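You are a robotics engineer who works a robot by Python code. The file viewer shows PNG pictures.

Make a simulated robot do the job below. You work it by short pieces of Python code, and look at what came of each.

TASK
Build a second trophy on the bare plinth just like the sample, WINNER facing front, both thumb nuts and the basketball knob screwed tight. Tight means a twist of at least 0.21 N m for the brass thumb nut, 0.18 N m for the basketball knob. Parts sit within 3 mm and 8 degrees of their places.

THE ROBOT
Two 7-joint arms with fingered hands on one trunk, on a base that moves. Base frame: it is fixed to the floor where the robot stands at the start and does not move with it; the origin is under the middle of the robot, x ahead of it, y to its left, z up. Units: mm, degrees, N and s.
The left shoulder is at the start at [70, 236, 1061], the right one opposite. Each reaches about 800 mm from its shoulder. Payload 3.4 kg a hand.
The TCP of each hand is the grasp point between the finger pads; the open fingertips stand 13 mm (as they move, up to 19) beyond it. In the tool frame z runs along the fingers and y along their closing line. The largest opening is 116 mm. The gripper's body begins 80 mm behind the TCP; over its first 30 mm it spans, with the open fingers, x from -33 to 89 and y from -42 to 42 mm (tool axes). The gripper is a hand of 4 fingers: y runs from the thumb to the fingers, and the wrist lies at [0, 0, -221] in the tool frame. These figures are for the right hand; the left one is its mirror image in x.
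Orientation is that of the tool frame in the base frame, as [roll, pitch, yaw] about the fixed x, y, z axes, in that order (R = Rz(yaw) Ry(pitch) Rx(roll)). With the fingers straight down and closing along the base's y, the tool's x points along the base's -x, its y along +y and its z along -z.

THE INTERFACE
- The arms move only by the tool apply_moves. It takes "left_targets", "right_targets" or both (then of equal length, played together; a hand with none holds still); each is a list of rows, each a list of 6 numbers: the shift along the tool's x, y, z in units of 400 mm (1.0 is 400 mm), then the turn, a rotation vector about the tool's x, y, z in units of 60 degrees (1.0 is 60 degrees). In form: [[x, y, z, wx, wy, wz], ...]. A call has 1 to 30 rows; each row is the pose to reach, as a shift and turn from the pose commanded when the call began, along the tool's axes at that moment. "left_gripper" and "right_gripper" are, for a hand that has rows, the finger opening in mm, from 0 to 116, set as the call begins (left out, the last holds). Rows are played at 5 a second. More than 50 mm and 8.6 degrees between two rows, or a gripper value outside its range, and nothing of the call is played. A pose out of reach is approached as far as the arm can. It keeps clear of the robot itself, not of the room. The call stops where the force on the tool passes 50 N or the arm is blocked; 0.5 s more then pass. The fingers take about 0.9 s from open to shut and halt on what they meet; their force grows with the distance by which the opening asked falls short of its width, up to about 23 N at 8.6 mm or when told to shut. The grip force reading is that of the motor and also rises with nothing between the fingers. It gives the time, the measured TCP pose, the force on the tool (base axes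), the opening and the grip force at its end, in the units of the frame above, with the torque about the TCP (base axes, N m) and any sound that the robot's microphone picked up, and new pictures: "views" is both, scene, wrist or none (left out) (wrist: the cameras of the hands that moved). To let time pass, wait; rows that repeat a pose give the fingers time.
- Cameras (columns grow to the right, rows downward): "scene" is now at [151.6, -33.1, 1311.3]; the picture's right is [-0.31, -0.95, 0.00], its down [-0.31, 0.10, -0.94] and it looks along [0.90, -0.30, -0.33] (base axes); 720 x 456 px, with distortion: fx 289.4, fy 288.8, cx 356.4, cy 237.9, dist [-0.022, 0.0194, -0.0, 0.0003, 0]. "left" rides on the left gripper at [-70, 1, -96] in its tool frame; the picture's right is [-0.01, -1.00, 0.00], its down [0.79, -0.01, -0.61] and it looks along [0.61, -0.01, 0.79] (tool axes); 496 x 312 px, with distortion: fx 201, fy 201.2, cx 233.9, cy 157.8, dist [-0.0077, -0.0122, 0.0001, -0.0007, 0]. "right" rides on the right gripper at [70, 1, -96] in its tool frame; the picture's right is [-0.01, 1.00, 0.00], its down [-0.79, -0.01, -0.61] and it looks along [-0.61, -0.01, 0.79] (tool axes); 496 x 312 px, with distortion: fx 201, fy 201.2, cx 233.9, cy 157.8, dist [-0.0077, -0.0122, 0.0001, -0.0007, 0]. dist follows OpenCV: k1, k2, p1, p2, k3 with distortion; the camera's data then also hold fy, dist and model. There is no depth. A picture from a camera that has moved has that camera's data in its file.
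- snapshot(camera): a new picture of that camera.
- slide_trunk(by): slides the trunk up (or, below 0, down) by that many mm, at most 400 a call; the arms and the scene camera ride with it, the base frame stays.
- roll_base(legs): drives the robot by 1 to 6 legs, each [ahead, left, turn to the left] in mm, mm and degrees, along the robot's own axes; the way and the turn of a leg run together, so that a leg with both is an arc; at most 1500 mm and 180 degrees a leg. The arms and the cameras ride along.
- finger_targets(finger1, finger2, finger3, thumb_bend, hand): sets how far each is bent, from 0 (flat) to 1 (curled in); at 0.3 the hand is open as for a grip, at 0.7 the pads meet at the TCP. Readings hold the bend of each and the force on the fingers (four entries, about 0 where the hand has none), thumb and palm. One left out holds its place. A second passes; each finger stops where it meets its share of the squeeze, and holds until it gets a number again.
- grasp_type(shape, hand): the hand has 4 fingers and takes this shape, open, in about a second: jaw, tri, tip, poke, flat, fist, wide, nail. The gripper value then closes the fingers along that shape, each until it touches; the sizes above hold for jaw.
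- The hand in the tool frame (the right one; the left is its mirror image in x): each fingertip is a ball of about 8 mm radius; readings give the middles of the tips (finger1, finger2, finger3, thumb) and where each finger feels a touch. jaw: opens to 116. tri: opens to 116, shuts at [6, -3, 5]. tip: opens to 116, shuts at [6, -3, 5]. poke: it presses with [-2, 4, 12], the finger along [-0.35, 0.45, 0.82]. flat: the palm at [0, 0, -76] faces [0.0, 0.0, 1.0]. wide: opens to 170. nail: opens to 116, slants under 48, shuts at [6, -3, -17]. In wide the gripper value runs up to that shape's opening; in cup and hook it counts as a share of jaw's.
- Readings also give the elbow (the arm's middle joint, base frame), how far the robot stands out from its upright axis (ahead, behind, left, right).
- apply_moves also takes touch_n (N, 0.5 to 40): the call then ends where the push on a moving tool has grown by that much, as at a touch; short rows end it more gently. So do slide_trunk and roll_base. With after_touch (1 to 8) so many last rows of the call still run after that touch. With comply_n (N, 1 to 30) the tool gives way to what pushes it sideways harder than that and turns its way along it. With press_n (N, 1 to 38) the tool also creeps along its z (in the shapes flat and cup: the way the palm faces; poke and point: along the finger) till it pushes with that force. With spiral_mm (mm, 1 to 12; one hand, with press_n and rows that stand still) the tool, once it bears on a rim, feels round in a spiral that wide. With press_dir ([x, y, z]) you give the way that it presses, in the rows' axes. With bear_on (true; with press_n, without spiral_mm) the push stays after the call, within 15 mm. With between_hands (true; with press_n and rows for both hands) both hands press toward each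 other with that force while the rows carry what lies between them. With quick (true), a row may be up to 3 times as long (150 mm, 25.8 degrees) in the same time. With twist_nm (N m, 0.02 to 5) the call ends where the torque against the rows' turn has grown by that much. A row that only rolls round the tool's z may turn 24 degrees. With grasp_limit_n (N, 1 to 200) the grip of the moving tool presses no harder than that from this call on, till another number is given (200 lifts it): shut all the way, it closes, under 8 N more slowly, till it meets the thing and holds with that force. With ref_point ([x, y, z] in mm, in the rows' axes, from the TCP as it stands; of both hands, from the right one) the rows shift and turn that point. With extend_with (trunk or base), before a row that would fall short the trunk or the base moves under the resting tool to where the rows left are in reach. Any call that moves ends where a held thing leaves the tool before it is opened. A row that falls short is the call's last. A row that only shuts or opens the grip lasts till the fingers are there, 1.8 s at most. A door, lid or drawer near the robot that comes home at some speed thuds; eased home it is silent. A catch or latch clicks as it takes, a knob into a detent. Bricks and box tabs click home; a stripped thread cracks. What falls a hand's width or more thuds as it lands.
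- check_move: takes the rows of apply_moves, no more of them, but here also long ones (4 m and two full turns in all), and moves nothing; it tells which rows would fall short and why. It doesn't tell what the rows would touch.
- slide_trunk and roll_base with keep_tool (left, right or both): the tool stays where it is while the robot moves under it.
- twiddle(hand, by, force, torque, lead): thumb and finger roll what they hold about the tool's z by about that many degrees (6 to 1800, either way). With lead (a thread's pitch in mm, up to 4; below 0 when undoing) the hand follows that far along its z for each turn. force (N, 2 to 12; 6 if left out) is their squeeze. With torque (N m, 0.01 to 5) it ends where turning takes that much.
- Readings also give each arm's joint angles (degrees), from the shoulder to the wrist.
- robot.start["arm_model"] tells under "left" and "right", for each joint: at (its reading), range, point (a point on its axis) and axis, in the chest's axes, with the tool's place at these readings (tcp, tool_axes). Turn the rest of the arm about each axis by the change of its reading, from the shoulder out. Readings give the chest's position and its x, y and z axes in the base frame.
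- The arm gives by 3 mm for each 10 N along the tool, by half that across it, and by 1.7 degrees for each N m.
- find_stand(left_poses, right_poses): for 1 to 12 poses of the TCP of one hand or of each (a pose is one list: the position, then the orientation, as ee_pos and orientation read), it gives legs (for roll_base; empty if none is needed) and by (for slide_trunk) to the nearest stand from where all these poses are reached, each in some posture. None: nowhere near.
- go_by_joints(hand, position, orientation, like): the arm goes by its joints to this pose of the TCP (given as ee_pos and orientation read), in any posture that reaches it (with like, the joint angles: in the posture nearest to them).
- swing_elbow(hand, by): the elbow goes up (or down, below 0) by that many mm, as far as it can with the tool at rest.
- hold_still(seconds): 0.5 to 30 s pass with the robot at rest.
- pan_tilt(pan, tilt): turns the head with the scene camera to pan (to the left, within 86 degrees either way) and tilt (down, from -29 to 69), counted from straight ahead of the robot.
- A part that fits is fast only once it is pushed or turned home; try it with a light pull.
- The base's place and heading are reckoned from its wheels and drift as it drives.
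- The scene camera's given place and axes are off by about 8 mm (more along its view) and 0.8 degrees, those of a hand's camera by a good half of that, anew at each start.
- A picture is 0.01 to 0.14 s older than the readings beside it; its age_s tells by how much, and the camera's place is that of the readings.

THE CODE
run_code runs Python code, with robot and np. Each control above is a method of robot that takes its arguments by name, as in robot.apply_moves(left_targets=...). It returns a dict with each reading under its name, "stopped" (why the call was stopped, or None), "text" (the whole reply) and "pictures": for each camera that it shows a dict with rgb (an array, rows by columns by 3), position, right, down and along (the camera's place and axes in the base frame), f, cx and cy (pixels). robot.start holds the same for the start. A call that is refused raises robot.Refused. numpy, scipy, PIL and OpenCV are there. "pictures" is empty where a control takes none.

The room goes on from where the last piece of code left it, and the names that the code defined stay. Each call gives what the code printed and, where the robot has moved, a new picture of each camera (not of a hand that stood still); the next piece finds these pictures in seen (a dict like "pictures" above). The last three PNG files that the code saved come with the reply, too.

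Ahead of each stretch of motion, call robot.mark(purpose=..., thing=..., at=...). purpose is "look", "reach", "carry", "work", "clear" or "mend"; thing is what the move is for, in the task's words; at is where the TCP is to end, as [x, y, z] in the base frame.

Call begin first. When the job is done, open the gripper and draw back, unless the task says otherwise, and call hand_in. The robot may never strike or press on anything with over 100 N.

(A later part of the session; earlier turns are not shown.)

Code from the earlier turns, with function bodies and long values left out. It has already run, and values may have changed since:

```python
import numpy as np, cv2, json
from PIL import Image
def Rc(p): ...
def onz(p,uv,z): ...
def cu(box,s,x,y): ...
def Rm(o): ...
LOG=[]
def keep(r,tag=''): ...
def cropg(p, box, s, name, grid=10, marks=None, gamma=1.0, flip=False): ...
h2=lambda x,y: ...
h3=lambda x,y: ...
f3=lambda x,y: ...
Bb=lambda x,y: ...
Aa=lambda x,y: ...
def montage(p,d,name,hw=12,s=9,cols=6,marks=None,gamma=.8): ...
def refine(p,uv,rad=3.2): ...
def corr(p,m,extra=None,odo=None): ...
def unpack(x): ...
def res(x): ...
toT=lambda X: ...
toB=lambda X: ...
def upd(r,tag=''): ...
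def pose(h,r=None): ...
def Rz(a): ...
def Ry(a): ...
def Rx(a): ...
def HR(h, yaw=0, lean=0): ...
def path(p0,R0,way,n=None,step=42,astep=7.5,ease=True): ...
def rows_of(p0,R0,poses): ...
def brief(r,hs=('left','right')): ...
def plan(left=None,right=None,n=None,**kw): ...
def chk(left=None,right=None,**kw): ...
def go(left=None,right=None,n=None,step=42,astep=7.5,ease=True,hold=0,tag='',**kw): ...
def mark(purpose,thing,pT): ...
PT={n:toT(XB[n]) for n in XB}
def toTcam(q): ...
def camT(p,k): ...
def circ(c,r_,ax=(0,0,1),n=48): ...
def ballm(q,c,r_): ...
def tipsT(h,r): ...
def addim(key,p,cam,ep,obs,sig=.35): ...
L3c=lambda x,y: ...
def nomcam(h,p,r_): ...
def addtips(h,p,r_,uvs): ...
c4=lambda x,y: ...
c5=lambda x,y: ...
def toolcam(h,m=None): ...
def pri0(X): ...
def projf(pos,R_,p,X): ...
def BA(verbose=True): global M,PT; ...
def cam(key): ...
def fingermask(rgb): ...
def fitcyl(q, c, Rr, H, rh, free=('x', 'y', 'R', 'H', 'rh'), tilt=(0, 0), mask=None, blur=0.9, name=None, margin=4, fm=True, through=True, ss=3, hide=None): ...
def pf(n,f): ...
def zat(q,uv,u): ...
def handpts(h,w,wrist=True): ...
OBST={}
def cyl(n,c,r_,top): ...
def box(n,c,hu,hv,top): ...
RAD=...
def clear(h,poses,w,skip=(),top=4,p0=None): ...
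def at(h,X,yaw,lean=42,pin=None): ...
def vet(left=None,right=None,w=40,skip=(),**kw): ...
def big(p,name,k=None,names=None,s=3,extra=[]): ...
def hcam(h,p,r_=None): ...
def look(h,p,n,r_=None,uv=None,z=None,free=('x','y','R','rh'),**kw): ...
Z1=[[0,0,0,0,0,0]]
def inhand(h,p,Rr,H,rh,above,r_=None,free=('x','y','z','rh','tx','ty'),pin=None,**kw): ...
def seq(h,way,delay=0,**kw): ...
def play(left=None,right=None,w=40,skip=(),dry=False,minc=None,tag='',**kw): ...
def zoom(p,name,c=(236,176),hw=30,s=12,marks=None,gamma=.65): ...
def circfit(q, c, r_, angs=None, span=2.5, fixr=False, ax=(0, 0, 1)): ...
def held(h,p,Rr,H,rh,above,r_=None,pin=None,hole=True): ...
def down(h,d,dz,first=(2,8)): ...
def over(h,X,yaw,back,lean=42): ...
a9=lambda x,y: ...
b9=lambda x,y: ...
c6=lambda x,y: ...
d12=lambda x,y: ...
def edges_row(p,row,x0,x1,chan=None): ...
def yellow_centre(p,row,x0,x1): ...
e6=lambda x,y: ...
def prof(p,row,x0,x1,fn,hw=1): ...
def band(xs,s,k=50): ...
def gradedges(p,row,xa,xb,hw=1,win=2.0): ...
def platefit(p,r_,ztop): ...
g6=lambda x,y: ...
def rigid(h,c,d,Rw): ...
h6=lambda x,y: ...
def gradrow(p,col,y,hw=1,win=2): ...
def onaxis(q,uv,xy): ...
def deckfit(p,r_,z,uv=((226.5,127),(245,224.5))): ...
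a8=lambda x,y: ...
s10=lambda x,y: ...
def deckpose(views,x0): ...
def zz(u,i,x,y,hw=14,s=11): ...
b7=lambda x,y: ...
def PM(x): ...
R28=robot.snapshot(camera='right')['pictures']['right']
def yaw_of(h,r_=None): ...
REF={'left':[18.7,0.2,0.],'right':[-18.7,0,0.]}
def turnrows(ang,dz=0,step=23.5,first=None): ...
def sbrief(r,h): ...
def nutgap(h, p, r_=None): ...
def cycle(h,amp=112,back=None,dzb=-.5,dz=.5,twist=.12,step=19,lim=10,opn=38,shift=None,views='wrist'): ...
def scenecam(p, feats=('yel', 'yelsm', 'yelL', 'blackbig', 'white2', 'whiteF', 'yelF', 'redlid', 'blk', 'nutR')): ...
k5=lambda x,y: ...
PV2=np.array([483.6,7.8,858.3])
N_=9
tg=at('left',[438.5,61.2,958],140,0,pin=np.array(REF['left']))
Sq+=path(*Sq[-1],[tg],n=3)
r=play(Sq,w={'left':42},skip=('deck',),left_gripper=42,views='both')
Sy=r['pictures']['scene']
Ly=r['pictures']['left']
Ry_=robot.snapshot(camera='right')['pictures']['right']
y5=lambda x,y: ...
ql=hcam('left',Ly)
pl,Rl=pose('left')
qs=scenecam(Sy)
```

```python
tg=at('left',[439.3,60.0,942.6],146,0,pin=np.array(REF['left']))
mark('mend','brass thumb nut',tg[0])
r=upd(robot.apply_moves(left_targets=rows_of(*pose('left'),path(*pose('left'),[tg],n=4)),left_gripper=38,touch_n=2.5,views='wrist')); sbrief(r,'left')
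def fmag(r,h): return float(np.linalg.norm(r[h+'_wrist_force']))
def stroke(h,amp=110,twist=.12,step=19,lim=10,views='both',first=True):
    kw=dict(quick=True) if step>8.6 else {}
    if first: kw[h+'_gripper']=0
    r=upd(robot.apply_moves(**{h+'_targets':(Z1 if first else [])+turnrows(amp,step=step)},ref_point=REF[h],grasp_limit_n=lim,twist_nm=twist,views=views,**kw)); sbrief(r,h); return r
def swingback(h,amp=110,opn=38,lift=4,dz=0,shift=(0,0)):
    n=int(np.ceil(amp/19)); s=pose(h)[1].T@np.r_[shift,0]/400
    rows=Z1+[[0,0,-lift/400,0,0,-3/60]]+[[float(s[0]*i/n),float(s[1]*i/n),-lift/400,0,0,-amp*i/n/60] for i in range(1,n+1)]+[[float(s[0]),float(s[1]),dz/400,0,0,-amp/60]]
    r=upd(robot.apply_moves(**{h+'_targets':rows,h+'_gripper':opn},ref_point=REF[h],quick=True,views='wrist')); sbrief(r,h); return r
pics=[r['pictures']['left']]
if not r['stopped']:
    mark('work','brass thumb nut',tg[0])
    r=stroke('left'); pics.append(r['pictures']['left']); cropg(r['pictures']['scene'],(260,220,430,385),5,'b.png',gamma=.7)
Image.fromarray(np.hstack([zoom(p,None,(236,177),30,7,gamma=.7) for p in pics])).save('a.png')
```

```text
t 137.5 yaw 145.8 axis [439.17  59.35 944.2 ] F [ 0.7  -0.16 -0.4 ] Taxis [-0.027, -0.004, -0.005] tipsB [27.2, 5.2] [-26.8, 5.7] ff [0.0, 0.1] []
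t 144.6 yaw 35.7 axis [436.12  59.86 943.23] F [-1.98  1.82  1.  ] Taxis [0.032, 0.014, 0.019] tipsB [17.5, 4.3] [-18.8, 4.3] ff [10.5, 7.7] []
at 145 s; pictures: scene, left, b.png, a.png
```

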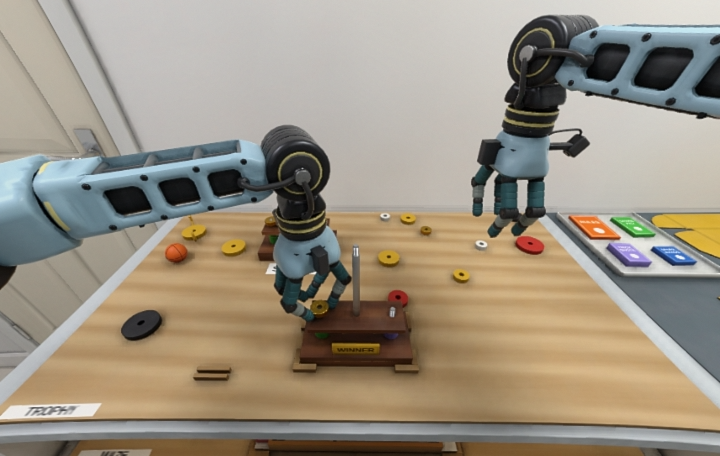

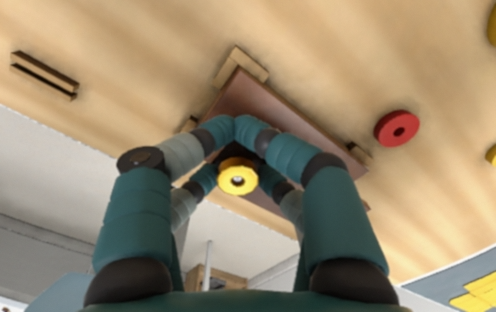

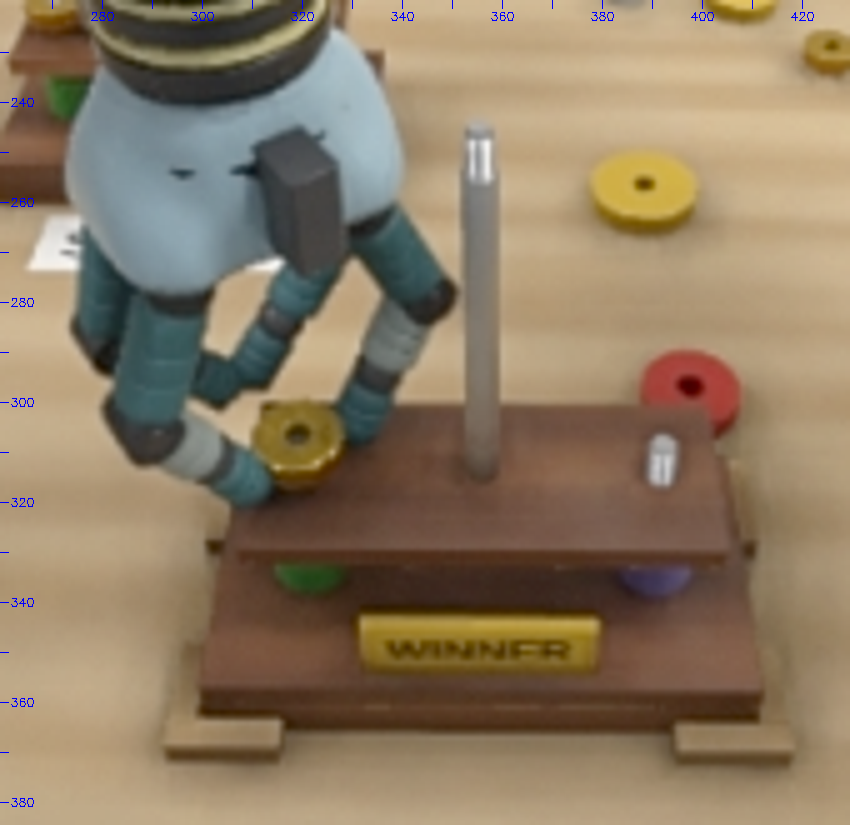

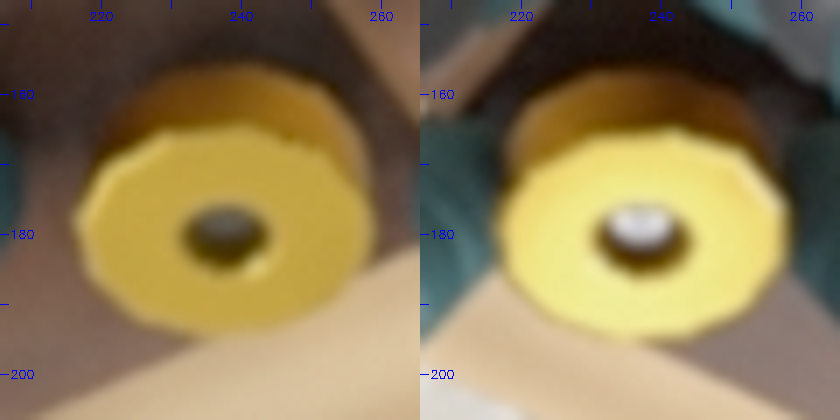

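```python
def holerow(p,h='left'):
    q=toolcam(h); q=dict(q); q['rgb']=p['rgb']
    a=p['rgb'][160:200,220:255].astype(float); return None
def rundown(h,n,dz=0,amp=110,**kw):
    pics=[]
    for i in range(n):
        r=swingback(h,amp=amp,dz=dz)
        if r['stopped'] or fmag(r,h)>2.5 or max(r[h+'_finger forces'])>1.5: print('ABORT after swing'); break
        r=stroke(h,amp=amp,**kw); pics.append(r['pictures'][h])
        if r['stopped'] or fmag(r,h)>7: print('END'); break
    if pics: Image.fromarray(np.hstack([zoom(p,None,(236,177),26,6,gamma=.7) for p in pics])).save('a.png')
    return r
r=rundown('left',3,dz=.3)
```

```text
t 149.6 yaw 145.8 axis [438.63  59.35 942.43] F [ 0.1   0.57 -0.9 ] Taxis [-0.013, -0.004, 0.0] tipsB [26.5, 5.7] [-27.2, 5.3] ff [0.0, 0.0] []
t 156.4 yaw 35.7 axis [437.42  60.68 942.63] F [-0.98  2.3   1.5 ] Taxis [0.036, 0.038, -0.004] tipsB [18.2, 5.5] [-17.4, 5.1] ff [11.4, 8.7] []
t 159.4 yaw 145.8 axis [437.97  59.42 943.36] F [-0.33  0.3   0.1 ] Taxis [-0.028, 0.022, -0.031] tipsB [27.7, 5.0] [-27.7, 3.8] ff [0.0, 0.1] []
t 166.3 yaw 35.5 axis [437.79  60.53 942.73] F [-3.39  1.6  -1.2 ] Taxis [0.058, 0.056, 0.051] tipsB [19.0, 4.9] [-19.5, 4.1] ff [10.3, 7.1] []
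t 169.2 yaw 145.8 axis [436.91  59.66 943.1 ] F [ 0.36 -0.4   0.3 ] Taxis [0.023, -0.02, -0.008] tipsB [28.3, 5.2] [-27.8, 4.6] ff [0.1, 0.0] []
t 176.3 yaw 35.9 axis [436.78  60.15 941.43] F [-0.03  1.49 -1.5 ] Taxis [0.028, 0.018, 0.043] tipsB [18.6, 4.3] [-18.0, 3.6] ff [8.9, 7.9] []
at 176 s; pictures: scene, a.png
```

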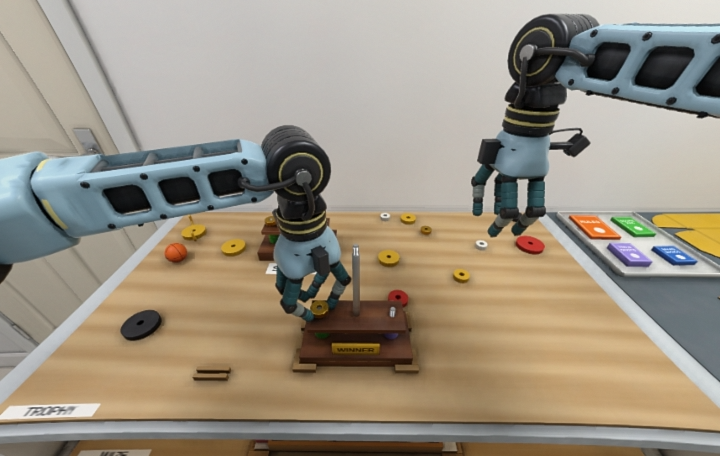

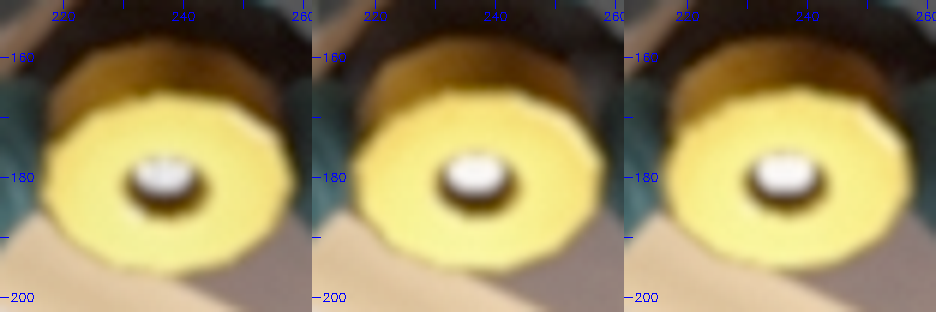

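```python
r=rundown('left',4,dz=0)
```

```text
t 181.3 yaw 145.7 axis [436.33  59.42 943.73] F [-0.04 -0.44 -0.2 ] Taxis [-0.015, 0.003, 0.007] tipsB [26.8, 4.1] [-27.7, 4.6] ff [0.0, 0.1] []
t 188.3 yaw 35.8 axis [438.05  60.99 942.73] F [-1.66  1.83  1.7 ] Taxis [0.054, 0.02, 0.046] tipsB [19.5, 3.7] [-17.8, 3.3] ff [10.0, 7.8] []
t 191.3 yaw 145.9 axis [437.83  60.14 942.5 ] F [-0.29  0.21  0.2 ] Taxis [0.002, 0.003, 0.02] tipsB [27.7, 3.9] [-26.9, 5.3] ff [0.0, 0.0] []
t 195.6 yaw 35.8 axis [436.1   60.78 942.43] F [-0.57  2.35  1.3 ] Taxis [0.033, -0.013, 0.032] tipsB [17.6, 5.4] [-18.7, 3.5] ff [9.9, 8.5] []
t 198.5 yaw 145.8 axis [438.62  58.82 943.26] F [-0.85 -0.    0.7 ] Taxis [0.026, 0.018, 0.019] tipsB [26.3, 4.2] [-27.0, 4.0] ff [0.0, 0.1] []
t 202.4 yaw 35.5 axis [436.3   59.11 942.8 ] F [-2.99  1.11 -2.  ] Taxis [0.049, 0.015, 0.009] tipsB [18.4, 4.1] [-17.7, 3.5] ff [9.6, 7.5] []
t 205.4 yaw 145.9 axis [438.62  59.48 943.4 ] F [0.1  0.57 0.1 ] Taxis [0.025, -0.032, 0.0] tipsB [27.1, 3.6] [-27.4, 4.4] ff [0.1, 0.1] []
t 212.3 yaw 35.8 axis [436.72  60.27 940.9 ] F [-3.19  2.21 -0.4 ] Taxis [0.006, 0.064, 0.048] tipsB [18.6, 4.8] [-18.4, 3.5] ff [11.0, 7.5] []
at 212 s; pictures: scene, a.png
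```

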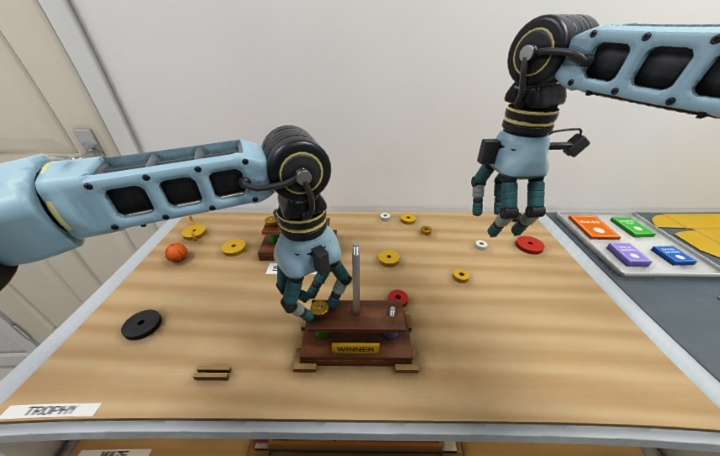

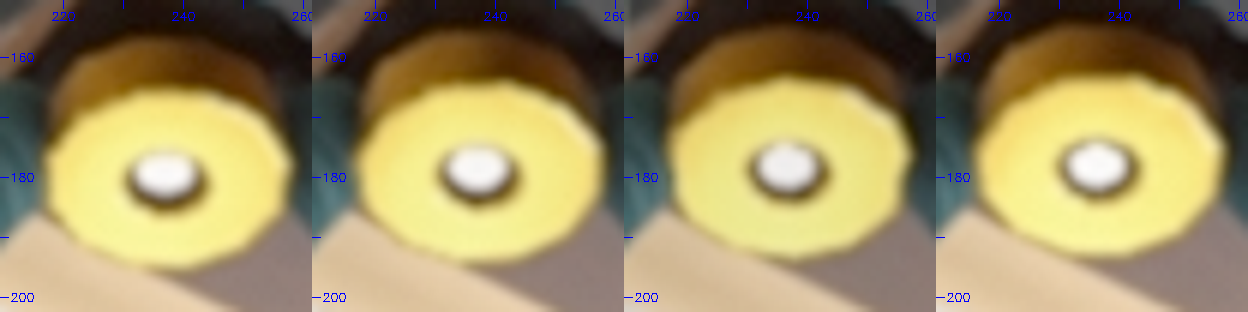

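```python
r=rundown('left',1,dz=.6)
if not r['stopped']: r=rundown('left',3,dz=0)
```

```text
t 215.2 yaw 145.8 axis [436.38  60.21 941.06] F [0.6  0.12 0.8 ] Taxis [-0.03, 0.03, -0.008] tipsB [27.3, 5.0] [-26.9, 4.5] ff [0.1, 0.0] []
t 218.0 yaw 146.1 axis [435.83  60.49 941.03] F [-1.41  0.32  0.8 ] Taxis [0.088, 0.0, 0.15] tipsB [18.9, 3.7] [-20.7, 4.7] ff [9.7, 9.2] ['stopped in row 1 (left hand): the torque grew by the amount asked; the commanded pose is now the measured one']
END
at 218 s; pictures: scene, left, a.png
```

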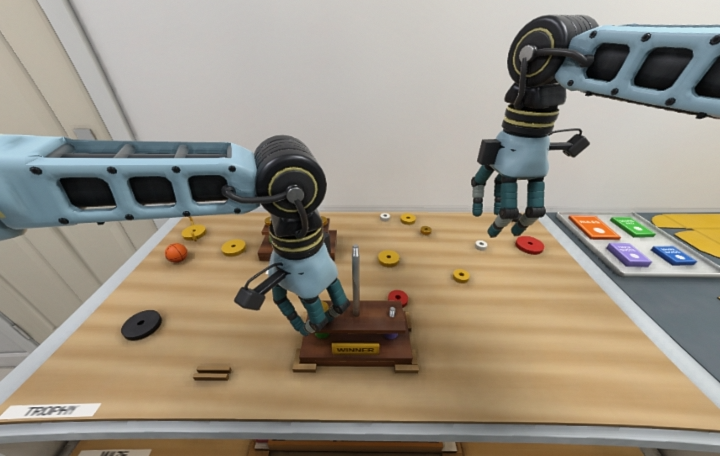

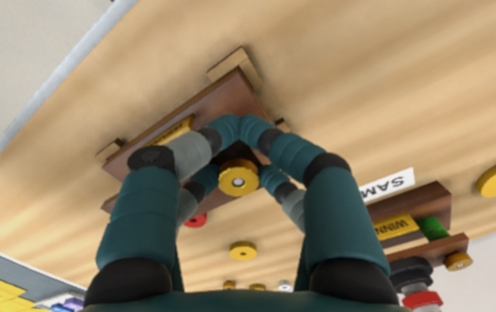

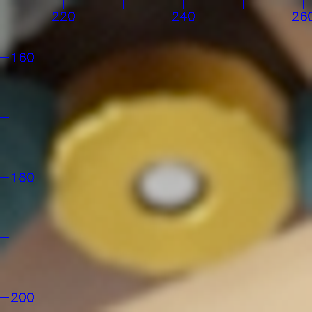

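```python
pl,Rl=pose('left'); print(r['left_touch'],r['left_fingertips']); print([pl+Rl@t for t in r['left_touch'] if t is not None])
print([ (t,rr['left_touch']) for t,rr in LOG[-12:] if 'left_touch' in rr])
Lz=r['pictures']['left']; zoom(Lz,'a.png',(240,175),45,10,gamma=.55)
Rz_=robot.snapshot(camera='right')['pictures']['right']; cropg(Rz_['rgb'][::-1,::-1],(185,30,250,85),14,'b.png',gamma=.6)
```

```text
[None, [17.9, 12.6, 4.6], [22.8, -22.9, 14.6], None] [[-18.9, 4.5, 4.5], [19.5, 18.9, 3.7], [18.6, -20.7, 4.7], [-19.4, -6.0, 4.6]]
[array([428.27,  50.64, 936.4 ]), array([452.23,  77.32, 926.5 ])]
[('', [None, [17.7, 12.8, 4.8], [19.0, -12.5, 3.4], None]), ('', [None, [19.4, 12.1, 4.1], [18.0, -12.8, 3.7], None]), ('', [None, [17.1, 12.9, 4.5], [19.7, -14.1, 4.2], None]), ('', [None, [18.7, 13.5, 4.0], [18.9, -13.0, 4.3], None]), ('', [None, [17.0, 14.0, 5.3], [16.5, -13.9, 3.8], None]), ('', [None, [17.9, 12.6, 4.6], [22.8, -22.9, 14.6], None])]
at 220 s; pictures: a.png, b.png
```

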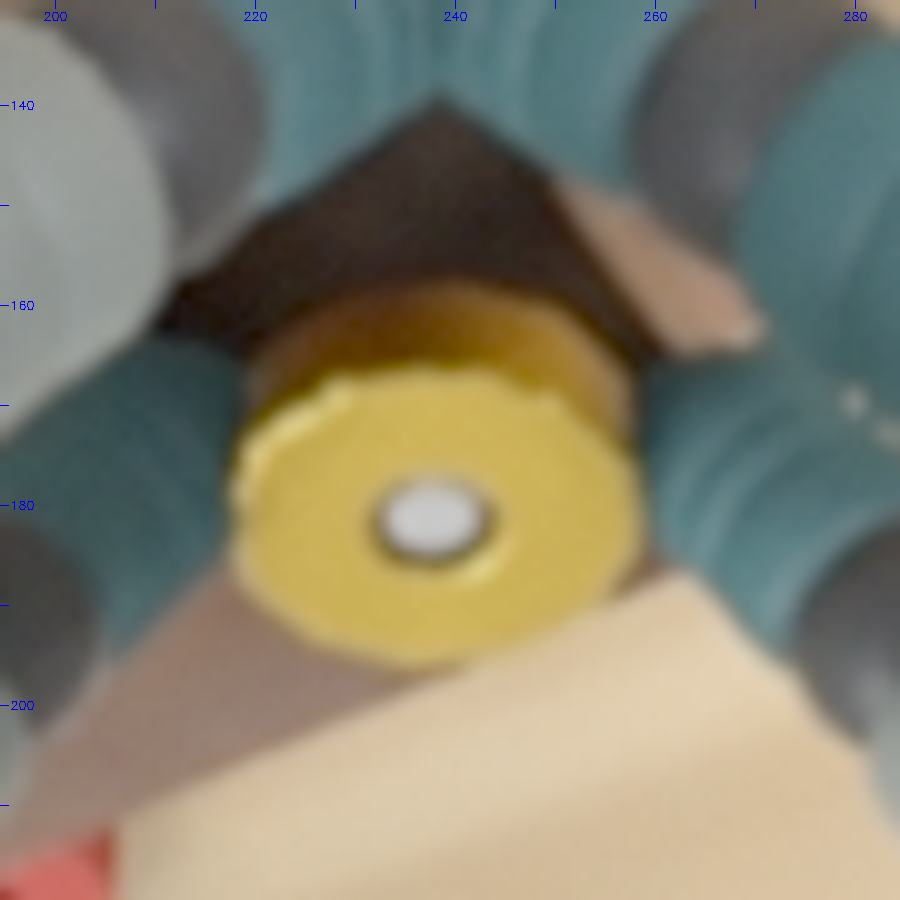

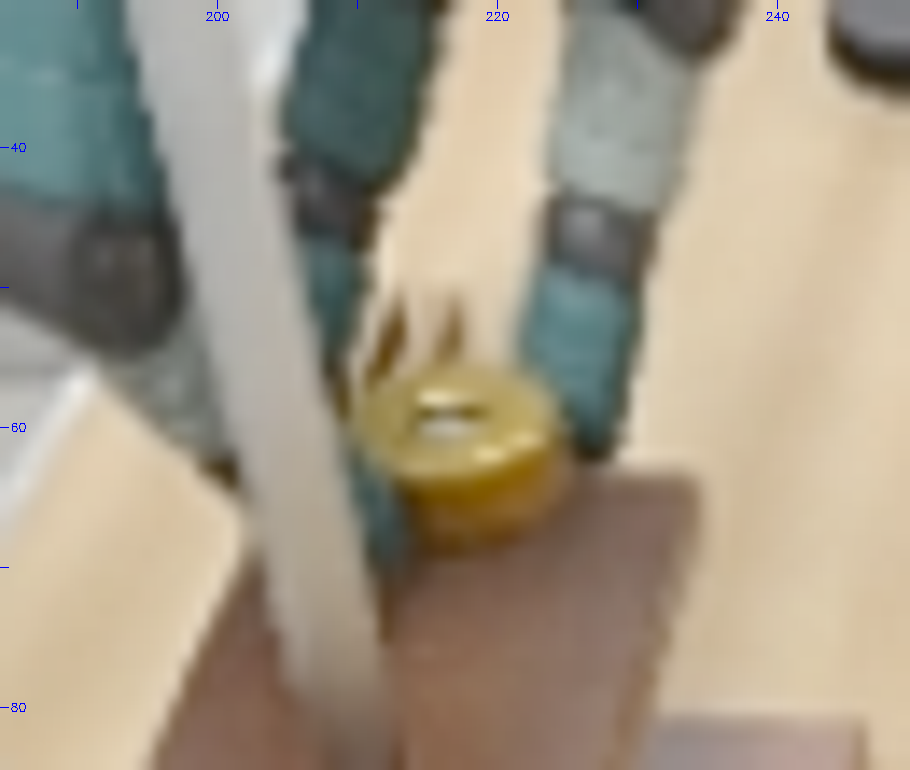

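```python
pl,Rl=pose('left')
mark('mend','brass thumb nut',pl+[1,0,1.3])
r=upd(robot.apply_moves(left_targets=Z1+rows_of(pl,Rl,[(pl+[1,-.2,1.4],Rl)]),left_gripper=36)); sbrief(r,'left')
mark('work','brass thumb nut',pl+[1,0,1.3])
r=stroke('left'); print(r['left_touch']); zoom(r['pictures']['left'],'b.png',(236,177),26,8,gamma=.7)
```

```text
t 221.7 yaw 145.9 axis [438.18  59.2  943.36] F [-0.36 -0.46 -0.1 ] Taxis [-0.049, 0.012, 0.041] tipsB [27.7, 3.6] [-25.6, 4.9] ff [0.0, 0.0] []
t 228.6 yaw 35.9 axis [437.86  60.67 943.33] F [-1.5  -0.57 -2.9 ] Taxis [0.009, -0.005, 0.067] tipsB [17.3, 4.7] [-17.6, 4.2] ff [8.9, 8.5] []
[None, [18.1, 13.2, 4.2], [18.2, -13.2, 3.9], None]
at 229 s; pictures: scene, left, b.png
```

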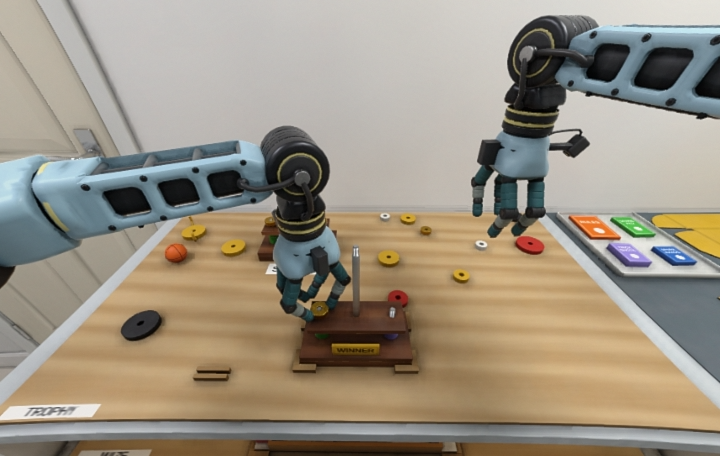

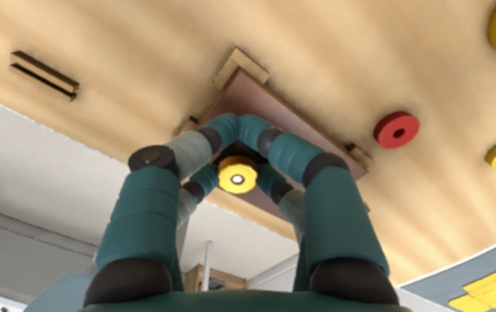

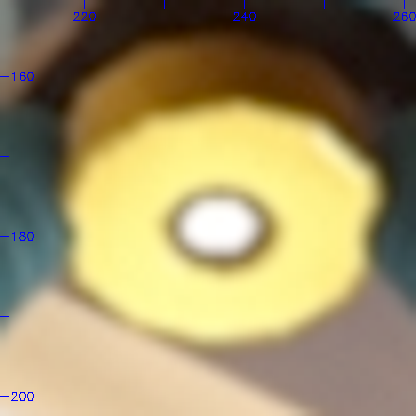

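```python
r=rundown('left',3,dz=0); print(r.get('left_touch'))
```

```text
t 231.5 yaw 145.9 axis [438.56  61.59 943.2 ] F [ 0.08 -0.5   0.4 ] Taxis [0.026, 0.004, -0.003] tipsB [26.7, 4.1] [-27.0, 4.2] ff [0.0, 0.0] []
t 238.4 yaw 36.0 axis [437.74  61.02 941.6 ] F [-0.12 -0.26 -2.2 ] Taxis [-0.007, 0.018, 0.057] tipsB [18.8, 3.5] [-18.6, 3.9] ff [6.9, 8.0] []
t 241.5 yaw 145.9 axis [436.74  60.47 943.2 ] F [-0.62  0.51  0.6 ] Taxis [0.009, 0.032, 0.009] tipsB [27.7, 4.4] [-27.8, 4.6] ff [0.0, 0.0] []
t 245.6 yaw 35.8 axis [438.57  60.76 943.4 ] F [ 2.06  2.18 -1.4 ] Taxis [0.04, -0.011, 0.061] tipsB [19.5, 4.3] [-17.6, 4.9] ff [8.1, 8.0] []
t 248.6 yaw 145.9 axis [438.13  59.61 942.7 ] F [-0.03  0.63 -0.6 ] Taxis [-0.003, -0.019, 0.021] tipsB [27.9, 4.1] [-27.7, 4.8] ff [0.1, 0.1] []
t 255.8 yaw 36.2 axis [438.34  60.33 942.83] F [-1.6  -0.29 -0.8 ] Taxis [0.03, -0.005, 0.123] tipsB [18.9, 3.8] [-17.9, 4.6] ff [10.0, 8.4] ['stopped in row 7 (left hand): the torque grew by the amount asked; the commanded pose is now the measured one']
END
[None, [18.1, 13.4, 3.8], [18.8, -12.0, 4.3], None]
at 256 s; pictures: scene, a.png
```

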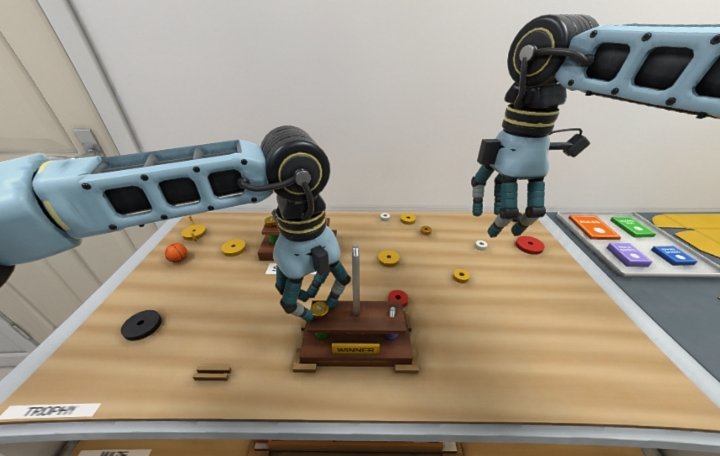

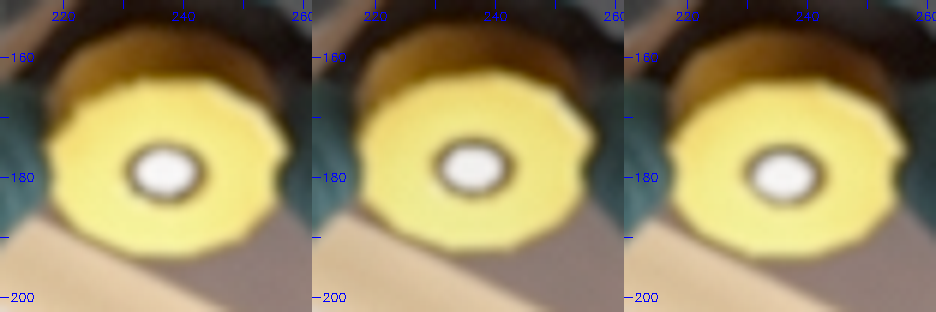

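```python
r=swingback('left',amp=100,dz=-.2,opn=36)
if not(r['stopped'] or fmag(r,'left')>2.5):
    r=upd(robot.apply_moves(left_targets=Z1,left_gripper=0,grasp_limit_n=18,views='wrist')); sbrief(r,'left'); print(r['left_touch']); La=r['pictures']['left']
    if all(t is not None and t[2]<8 for t in r['left_touch'][1:3]):
        r=upd(robot.apply_moves(left_targets=turnrows(96,step=4),ref_point=REF['left'],twist_nm=.28,views='both')); sbrief(r,'left'); print(r['left_touch'],r['left_ft_torque'])
        Image.fromarray(np.hstack([zoom(p,None,(236,177),30,8,gamma=.7) for p in (La,r['pictures']['left'])])).save('a.png')
```

```text
t 260.9 yaw 136.5 axis [438.92  61.6  942.67] F [0.58 0.44 0.  ] Taxis [-0.013, 0.006, -0.013] tipsB [25.9, 4.8] [-25.9, 5.0] ff [0.1, 0.0] []
t 263.2 yaw 136.3 axis [437.7   60.68 941.53] F [-0.94 -0.89 -0.6 ] Taxis [0.026, 0.016, -0.016] tipsB [15.2, 4.1] [-14.8, 4.3] ff [15.8, 14.9] []
[None, [19.1, 13.0, 4.2], [19.3, -13.0, 4.0], None]
t 269.0 yaw 82.7 axis [438.7   60.82 941.1 ] F [-0.65 -1.1  -0.4 ] Taxis [-0.004, -0.008, 0.129] tipsB [15.2, 4.1] [-14.8, 4.3] ff [18.8, 17.1] ['stopped in row 15 (left hand): the torque grew by the amount asked; the commanded pose is now the measured one']
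[None, [18.3, 13.4, 3.5], [18.8, -13.7, 3.6], None] [0.0, -0.01, 0.12]
at 269 s; pictures: scene, left, a.png
```

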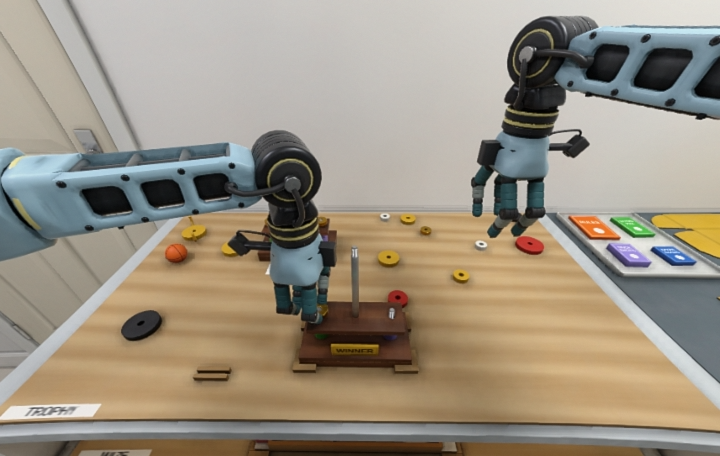

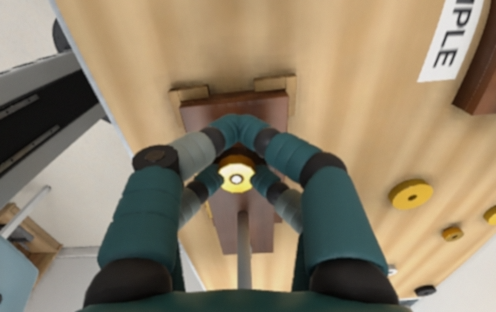

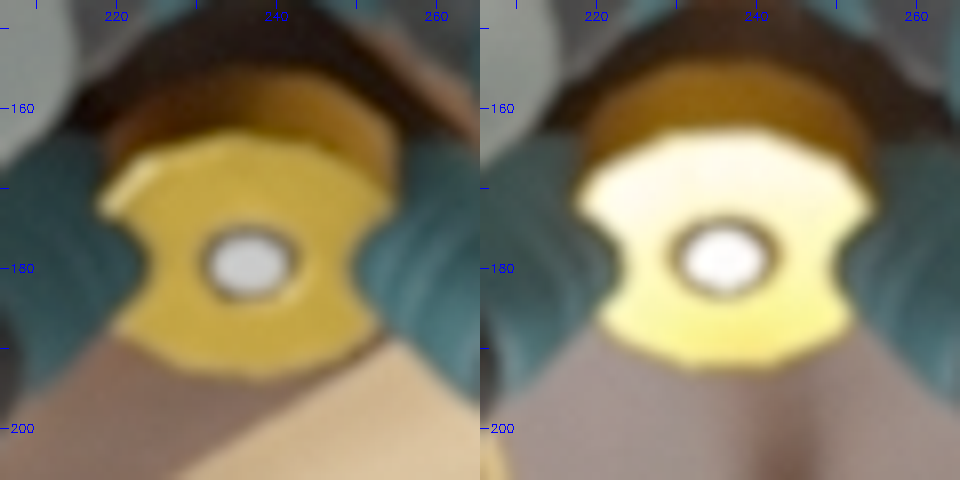

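```python
rows=turnrows(6,step=1.5); rows+= [rows[-1]]*2
r=upd(robot.apply_moves(left_targets=rows,ref_point=REF['left'],twist_nm=.25,views='wrist')); sbrief(r,'left'); print(r['text'])
```

```text
t 271.1 yaw 77.0 axis [437.66  59.65 941.9 ] F [-2.46 -1.69 -0.3 ] Taxis [-0.033, -0.009, 0.377] tipsB [15.2, 4.1] [-14.8, 4.3] ff [22.3, 19.9] []
time_s: 271.1
left_ee_pos: [739.1, -44.7, 941.9]
left_orientation: [-179.9, 0.0, -123.8]
left_wrist_force: [-2.9, -0.7, -0.3]
left_mean force: [-2.16, -1.13, -0.77]
left_ft_torque: [-0.03, 0.0, 0.34]
left_width: 1.9
left_grasp_force: 17.7
left_shape: jaw
left_bend: [0.72, 0.65, 0.66, 0.7]
left_finger forces: [0.1, 22.3, 19.9, 0.1, 0.0, 0.0]
left_fingertips: [[-19.2, 2.8, 3.6], [19.1, 15.2, 4.1], [19.6, -14.8, 4.3], [-19.6, -3.3, 4.2]]
left_touch: [-, [17.8, 14.1, 4.2], [19.5, -12.8, 4.1], -]
left_joint angles: [114.4, 30.6, -100.0, 100.8, -69.2, 88.8, 55.3]
left_elbow: [702.8, 261.6, 1159.5]
right_ee_pos: [725.1, -354.5, 1037.4]
right_orientation: [179.8, 0.0, -105.8]
right_wrist_force: [-0.4, 0.0, -0.1]
right_mean force: [-0.04, 0.05, 0.15]
right_ft_torque: [0.0, 0.0, -0.06]
right_width: 42.0
right_grasp_force: 0.0
right_shape: jaw
right_bend: [0.56, 0.56, 0.56, 0.55]
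right_finger forces: [0.1, 0.0, 0.1, 0.0, 0.0, 0.0]
right_fingertips: [[19.4, 28.6, 3.5], [-19.0, 28.7, 4.6], [-19.1, -28.7, 6.0], [18.9, -28.7, 4.8]]
right_joint angles: [133.5, 28.9, -125.5, 69.5, -51.8, 94.1, 25.0]
right_elbow: [422.2, -378.4, 1222.6]
left joints allow a turn about the tool's z of: [230.0, -140.0]
trunk travel left (down, up): [-568.0, 372.0]
robot x, y, heading: [298.3, 39.9, -21.0]
stands out: [604.0, 263.0, 415.0, 425.0]
chest position: [302.2, 38.6, 1060.3]
chest axes: [[0.9346, -0.3558, -0.0028], [0.3558, 0.9346, 0.0007], [0.0024, -0.0016, 1.0]]
head pan, tilt: [0.0, 36.1]
at 271 s; pictures: scene, left
```

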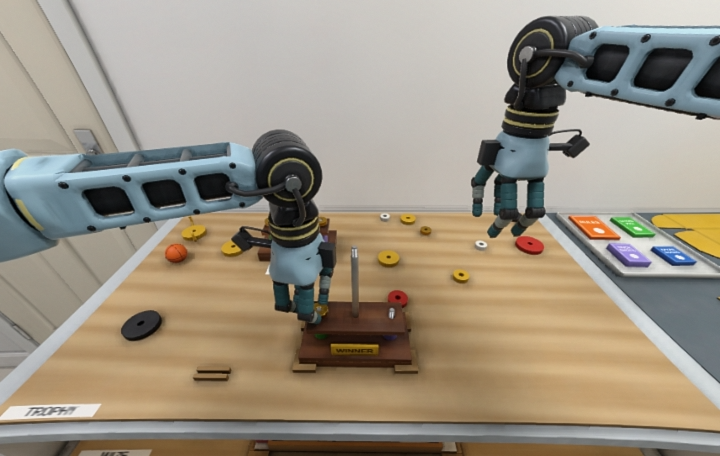

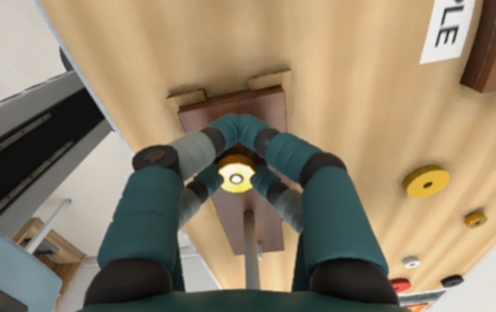

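```python
def reach(h,tg,via=()):
    p,R_=pose(h); t=robot.check_move(**{h+'_targets':rows_of(p,R_,list(via)+[tg])})['text']; return [l for l in t.split('\n') if 'fingertips at' not in l]
for sh in(0,45):
    for n,yaw in(('whiteF',13),('blk',-14),('yelF',8),('nutR',6)):
        for lean in(42,48):
            X=PT[n].copy(); X[0]-=sh; X[2]=869.5
            print(sh,n,lean,reach('right',at('right',X,yaw,lean),[at('right',[600,-200,980],yaw,lean)]))
print('ball',reach('left',(np.array([640-45,407,888.]),HR('left',0,0)),[(np.array([450,250,1000.]),HR('left',30,0))]))
print('ball0',reach('left',(np.array([640,407,888.]),HR('left',0,0)),[(np.array([450,250,1000.]),HR('left',30,0))]))
```

```text
0 whiteF 42 ['right hand would fall short: row 2 (row 2: the arm is stretched; short by 59.0 mm and 0.0 degrees; no clear posture reaches the last pose from here; it does with the base 100.0 mm ahead and 0.0 to the left; with extend_with the robot looks for a place from which the rows are in reach)']
0 whiteF 48 ['right hand would fall short: row 2 (row 2: the arm is stretched; short by 38.0 mm and 0.0 degrees; no clear posture reaches the last pose from here; it does with the base 100.0 mm ahead and 0.0 to the left; with extend_with the robot looks for a place from which the rows are in reach)']
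0 blk 42 ['right hand would fall short: row 2 (row 2: the arm is stretched; short by 73.0 mm and 0.0 degrees; no clear posture reaches the last pose from here; it does with the base 200.0 mm ahead and 0.0 to the left; with extend_with the robot looks for a place from which the rows are in reach)']
0 blk 48 ['right hand would fall short: row 2 (row 2: the arm is stretched; short by 48.0 mm and 0.0 degrees; no clear posture reaches the last pose from here; it does with the base 100.0 mm ahead and 0.0 to the left; with extend_with the robot looks for a place from which the rows are in reach)']
0 yelF 42 ['right hand would fall short: row 2 (row 2: the arm is stretched; short by 33.0 mm and 0.0 degrees; no clear posture reaches the last pose from here; it does with the base 100.0 mm ahead and 0.0 to the left; with extend_with the robot looks for a place from which the rows are in reach)']
0 yelF 48 ['right hand would fall short: row 2 (row 2: the arm is stretched; short by 13.0 mm and 0.0 degrees; no clear posture reaches the last pose from here; it does with the base 100.0 mm ahead and 0.0 to the left; with extend_with the robot looks for a place from which the rows are in reach)']
0 nutR 42 ['every row is in reach']
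0 nutR 48 ['every row is in reach']
45 whiteF 42 ['right hand would fall short: row 2 (row 2: the arm is stretched; short by 9.0 mm and 0.0 degrees; no clear posture reaches the last pose from here; it does with the base 100.0 mm ahead and 0.0 to the left; it does with the tool turned by [-4.0, -30.0, 0.0] degrees about the base axes; with extend_with the robot looks for a place from which the rows are in reach)']
45 whiteF 48 ['every row is in reach']
45 blk 42 ['right hand would fall short: row 2 (row 2: the arm is stretched; short by 18.0 mm and 0.0 degrees; no clear posture reaches the last pose from here; it does with the base 100.0 mm ahead and 0.0 to the left; with extend_with the robot looks for a place from which the rows are in reach)']
45 blk 48 ['every row is in reach']
45 yelF 42 ['every row is in reach']
45 yelF 48 ['every row is in reach']
45 nutR 42 ['every row is in reach']
45 nutR 48 ['every row is in reach']
ball ['every row is in reach']
ball0 ['left hand would fall short: row 2 (row 2: the arm is stretched; short by 23.0 mm and 2.0 degrees; no clear posture reaches the last pose from here; it does with the base 100.0 mm ahead and 0.0 to the left; it does with the tool turned by [12.0, -27.0, 0.0] degrees about the base axes; with extend_with the robot looks for a place from which the rows are in reach)']
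at 271 s; pictures: scene
```

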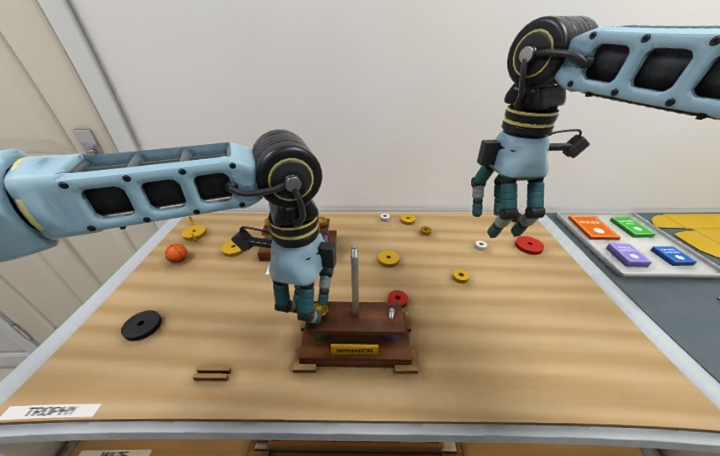

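```python
cyl('nutL',[438,60.5],14,940); OBST.pop('studL')
pl,Rl=pose('left');pr,Rr_=pose('right'); bb=PT['blackbig']; nR=np.array([751,-164,872.1]); SH=47
WL=[(pl+[0,0,22],Rl),(pl+[0,45,45],Rl),(np.array([415,250,985.]),HR('left',25,25)),at('left',[bb[0]-SH,bb[1],935],-30,50)]
WR=[(np.array([620,-190,990.]),HR('right',-35,25)),at('right',[nR[0]-SH,nR[1],935],8,44)]
mark('clear','brass thumb nut',WL[-1][0])
Sq=[(pl,Rl),(pl+[0,0,6],Rl)]+path(pl+[0,0,6],Rl,WL,step=42,astep=7.8)
r=play(Sq,seq('right',WR,4),w={'left':76,'right':42},left_gripper=50,views='both',minc=-5)
```

```text
left clear [('deck', (11.0, 0, [19.0, 46.0, 5.0])), ('rod', (15.3, 1, [38.0, 0.0, -90.0])), ('nutL', (23.6, 0, [19.0, 46.0, 5.0]))]
right clear [('nutR', (67.5, 19, [-19.0, 29.0, 5.0])), ('table', (68.7, 18, [-19.0, -29.0, 5.0])), ('yel', (83.9, 18, [-19.0, -37.0, -10.0]))]
20 rows; hands apart 203 ['every row is in reach']
t 277.3 stopped: None
  left T [427.5  380.69 951.9 ] z [0.662, -0.385, -0.643] w 49.6 gf 0.1 F [-0.33  0.3   0.3 ] Tq [-0.01 -0.03 -0.01] ff [0.1, 0.1, 0.1, 0.0, 0.1, 0.1]
   tips [[-19.1, 33.3, 4.8], [19.1, 34.2, 5.0], [18.9, -34.1, 4.2], [-19.4, -32.8, 5.2]] q [124.6, 117.6, -108.5, 126.6, -78.1, 61.8, -110.8]
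  right T [ 714.28 -161.01  952.1 ] z [0.689, 0.091, -0.719] w 42.0 gf 0.0 F [ 0.48 -0.14  0.5 ] Tq [-0.01  0.01  0.01] ff [0.0, 0.0, 0.1, 0.0, 0.1, 0.1]
   tips [[19.4, 28.6, 3.5], [-19.0, 28.7, 4.6], [-19.1, -28.7, 6.0], [18.9, -28.7, 4.8]] q [115.9, 28.3, -122.4, 74.9, -93.1, 42.6, -44.6]
   ["left joints allow a turn about the tool's z of: [60.0, -290.0]", "right joints allow a turn about the tool's z of: [220.0, -120.0]"]
at 277 s; pictures: scene, right, left
```

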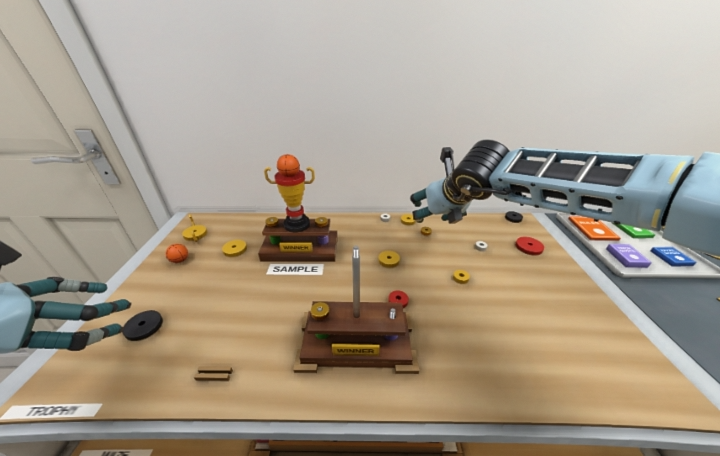

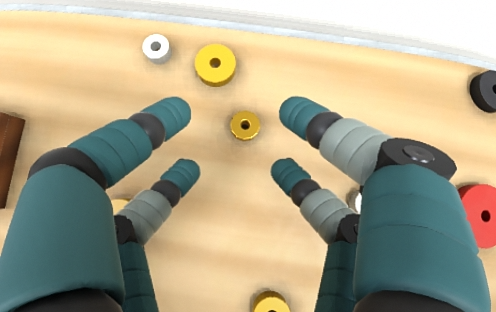

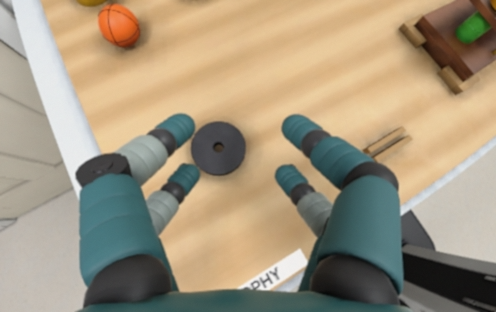

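```python
R30=r['pictures']['right'];L30=r['pictures']['left'];S30=r['pictures']['scene'];r30=r
q=hcam('right',R30)
for n,H in(('whiteF',10.5),('yelF',10.5),('nutR',8.5),('blk',10.5)):
    c=PT[n].copy(); c[2]=872.1 if n=='nutR' else 868.8
    f=fitcyl(q,c,RAD[n],H,5.2 if n!='nutR' else 4.2,free=('x','y','R','rh'),through=False); pf(n,f); print('   old',PT[n])
qs30=scenecam(S30)
mark('reach','far thumb nut',pose('right')[0]+[47,0,0])
r=upd(robot.roll_base(legs=[[47,0,0]],touch_n=10)); brief(r); print(r['robot x, y, heading'],r['chest position'])
S31=r['pictures']['scene']; r=upd(robot.hold_still(seconds=.5)) if False else r
sn=robot.snapshot(camera='right'); print(list(sn.keys())); R31=sn['pictures']['right']; L31=robot.snapshot(camera='left')['pictures']['left']; S31=robot.snapshot(camera='scene')['pictures']['scene']; r31=r
qs31=scenecam(S31)
big(R31,'a.png','R',['nutR','whiteF','yelF','blk'],s=2); big(L31,'b.png','L',['blackbig'],s=2)
```

```text
whiteF c [820.59 -67.4  868.8 ] R 13.18 H 10.50 rh 5.27 tx 0.00 ty 0.00 b 0.35 rms 5.46
   old [822.68 -66.27 868.33]
yelF c [ 810.6  -128.61  868.8 ] R 19.91 H 10.50 rh 5.36 tx 0.00 ty 0.00 b 0.59 rms 4.64
   old [ 811.77 -127.78  868.85]
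nutR c [ 751.25 -165.42  872.1 ] R 13.50 H 8.50 rh 4.06 tx 0.00 ty 0.00 b 0.60 rms 6.26
   old [ 753.08 -164.55  871.23]
blk c [ 826.5  -419.85  868.8 ] R 21.65 H 10.50 rh 5.21 tx 0.00 ty 0.00 b 0.26 rms 5.43
   old [ 826.98 -419.38  868.91]
scene fix [-0.6   0.98 -0.    0.05 -0.    0.  ] 10 0.41872165184454635
t 279.3 stopped: None
  left T [475.7 380.  950.5] z [0.662, -0.388, -0.641] w 49.6 gf 0.1 F [ 0.44 -0.04  0.3 ] Tq [-0.03 -0.    0.  ] ff [0.0, 0.0, 0.0, 0.0, 0.1, 0.0]
   tips [[-19.1, 33.3, 4.8], [19.1, 34.2, 5.0], [18.9, -34.1, 4.2], [-19.4, -32.8, 5.2]] q [124.6, 117.6, -108.5, 126.6, -78.1, 61.8, -110.8]
  right T [ 759.58 -161.1   952.3 ] z [0.689, 0.091, -0.719] w 42.0 gf 0.0 F [ 0.07  0.67 -0.2 ] Tq [ 0.01 -0.01 -0.01] ff [0.0, 0.0, 0.1, 0.1, 0.1, 0.1]
   tips [[19.4, 28.6, 3.5], [-19.0, 28.7, 4.6], [-19.1, -28.7, 6.0], [18.9, -28.7, 4.8]] q [115.8, 28.3, -122.4, 74.8, -93.0, 42.6, -44.7]
[342.9, 22.9, -20.8] [344.8, 22.9, 1062.1]
['stopped', 'text', 'taken', 'pictures']
scene fix [-0.44  1.18 -0.07  0.05 -0.02  0.01] 10 0.40534077893000514
at 279 s; pictures: scene, right, left, a.png, b.png
```

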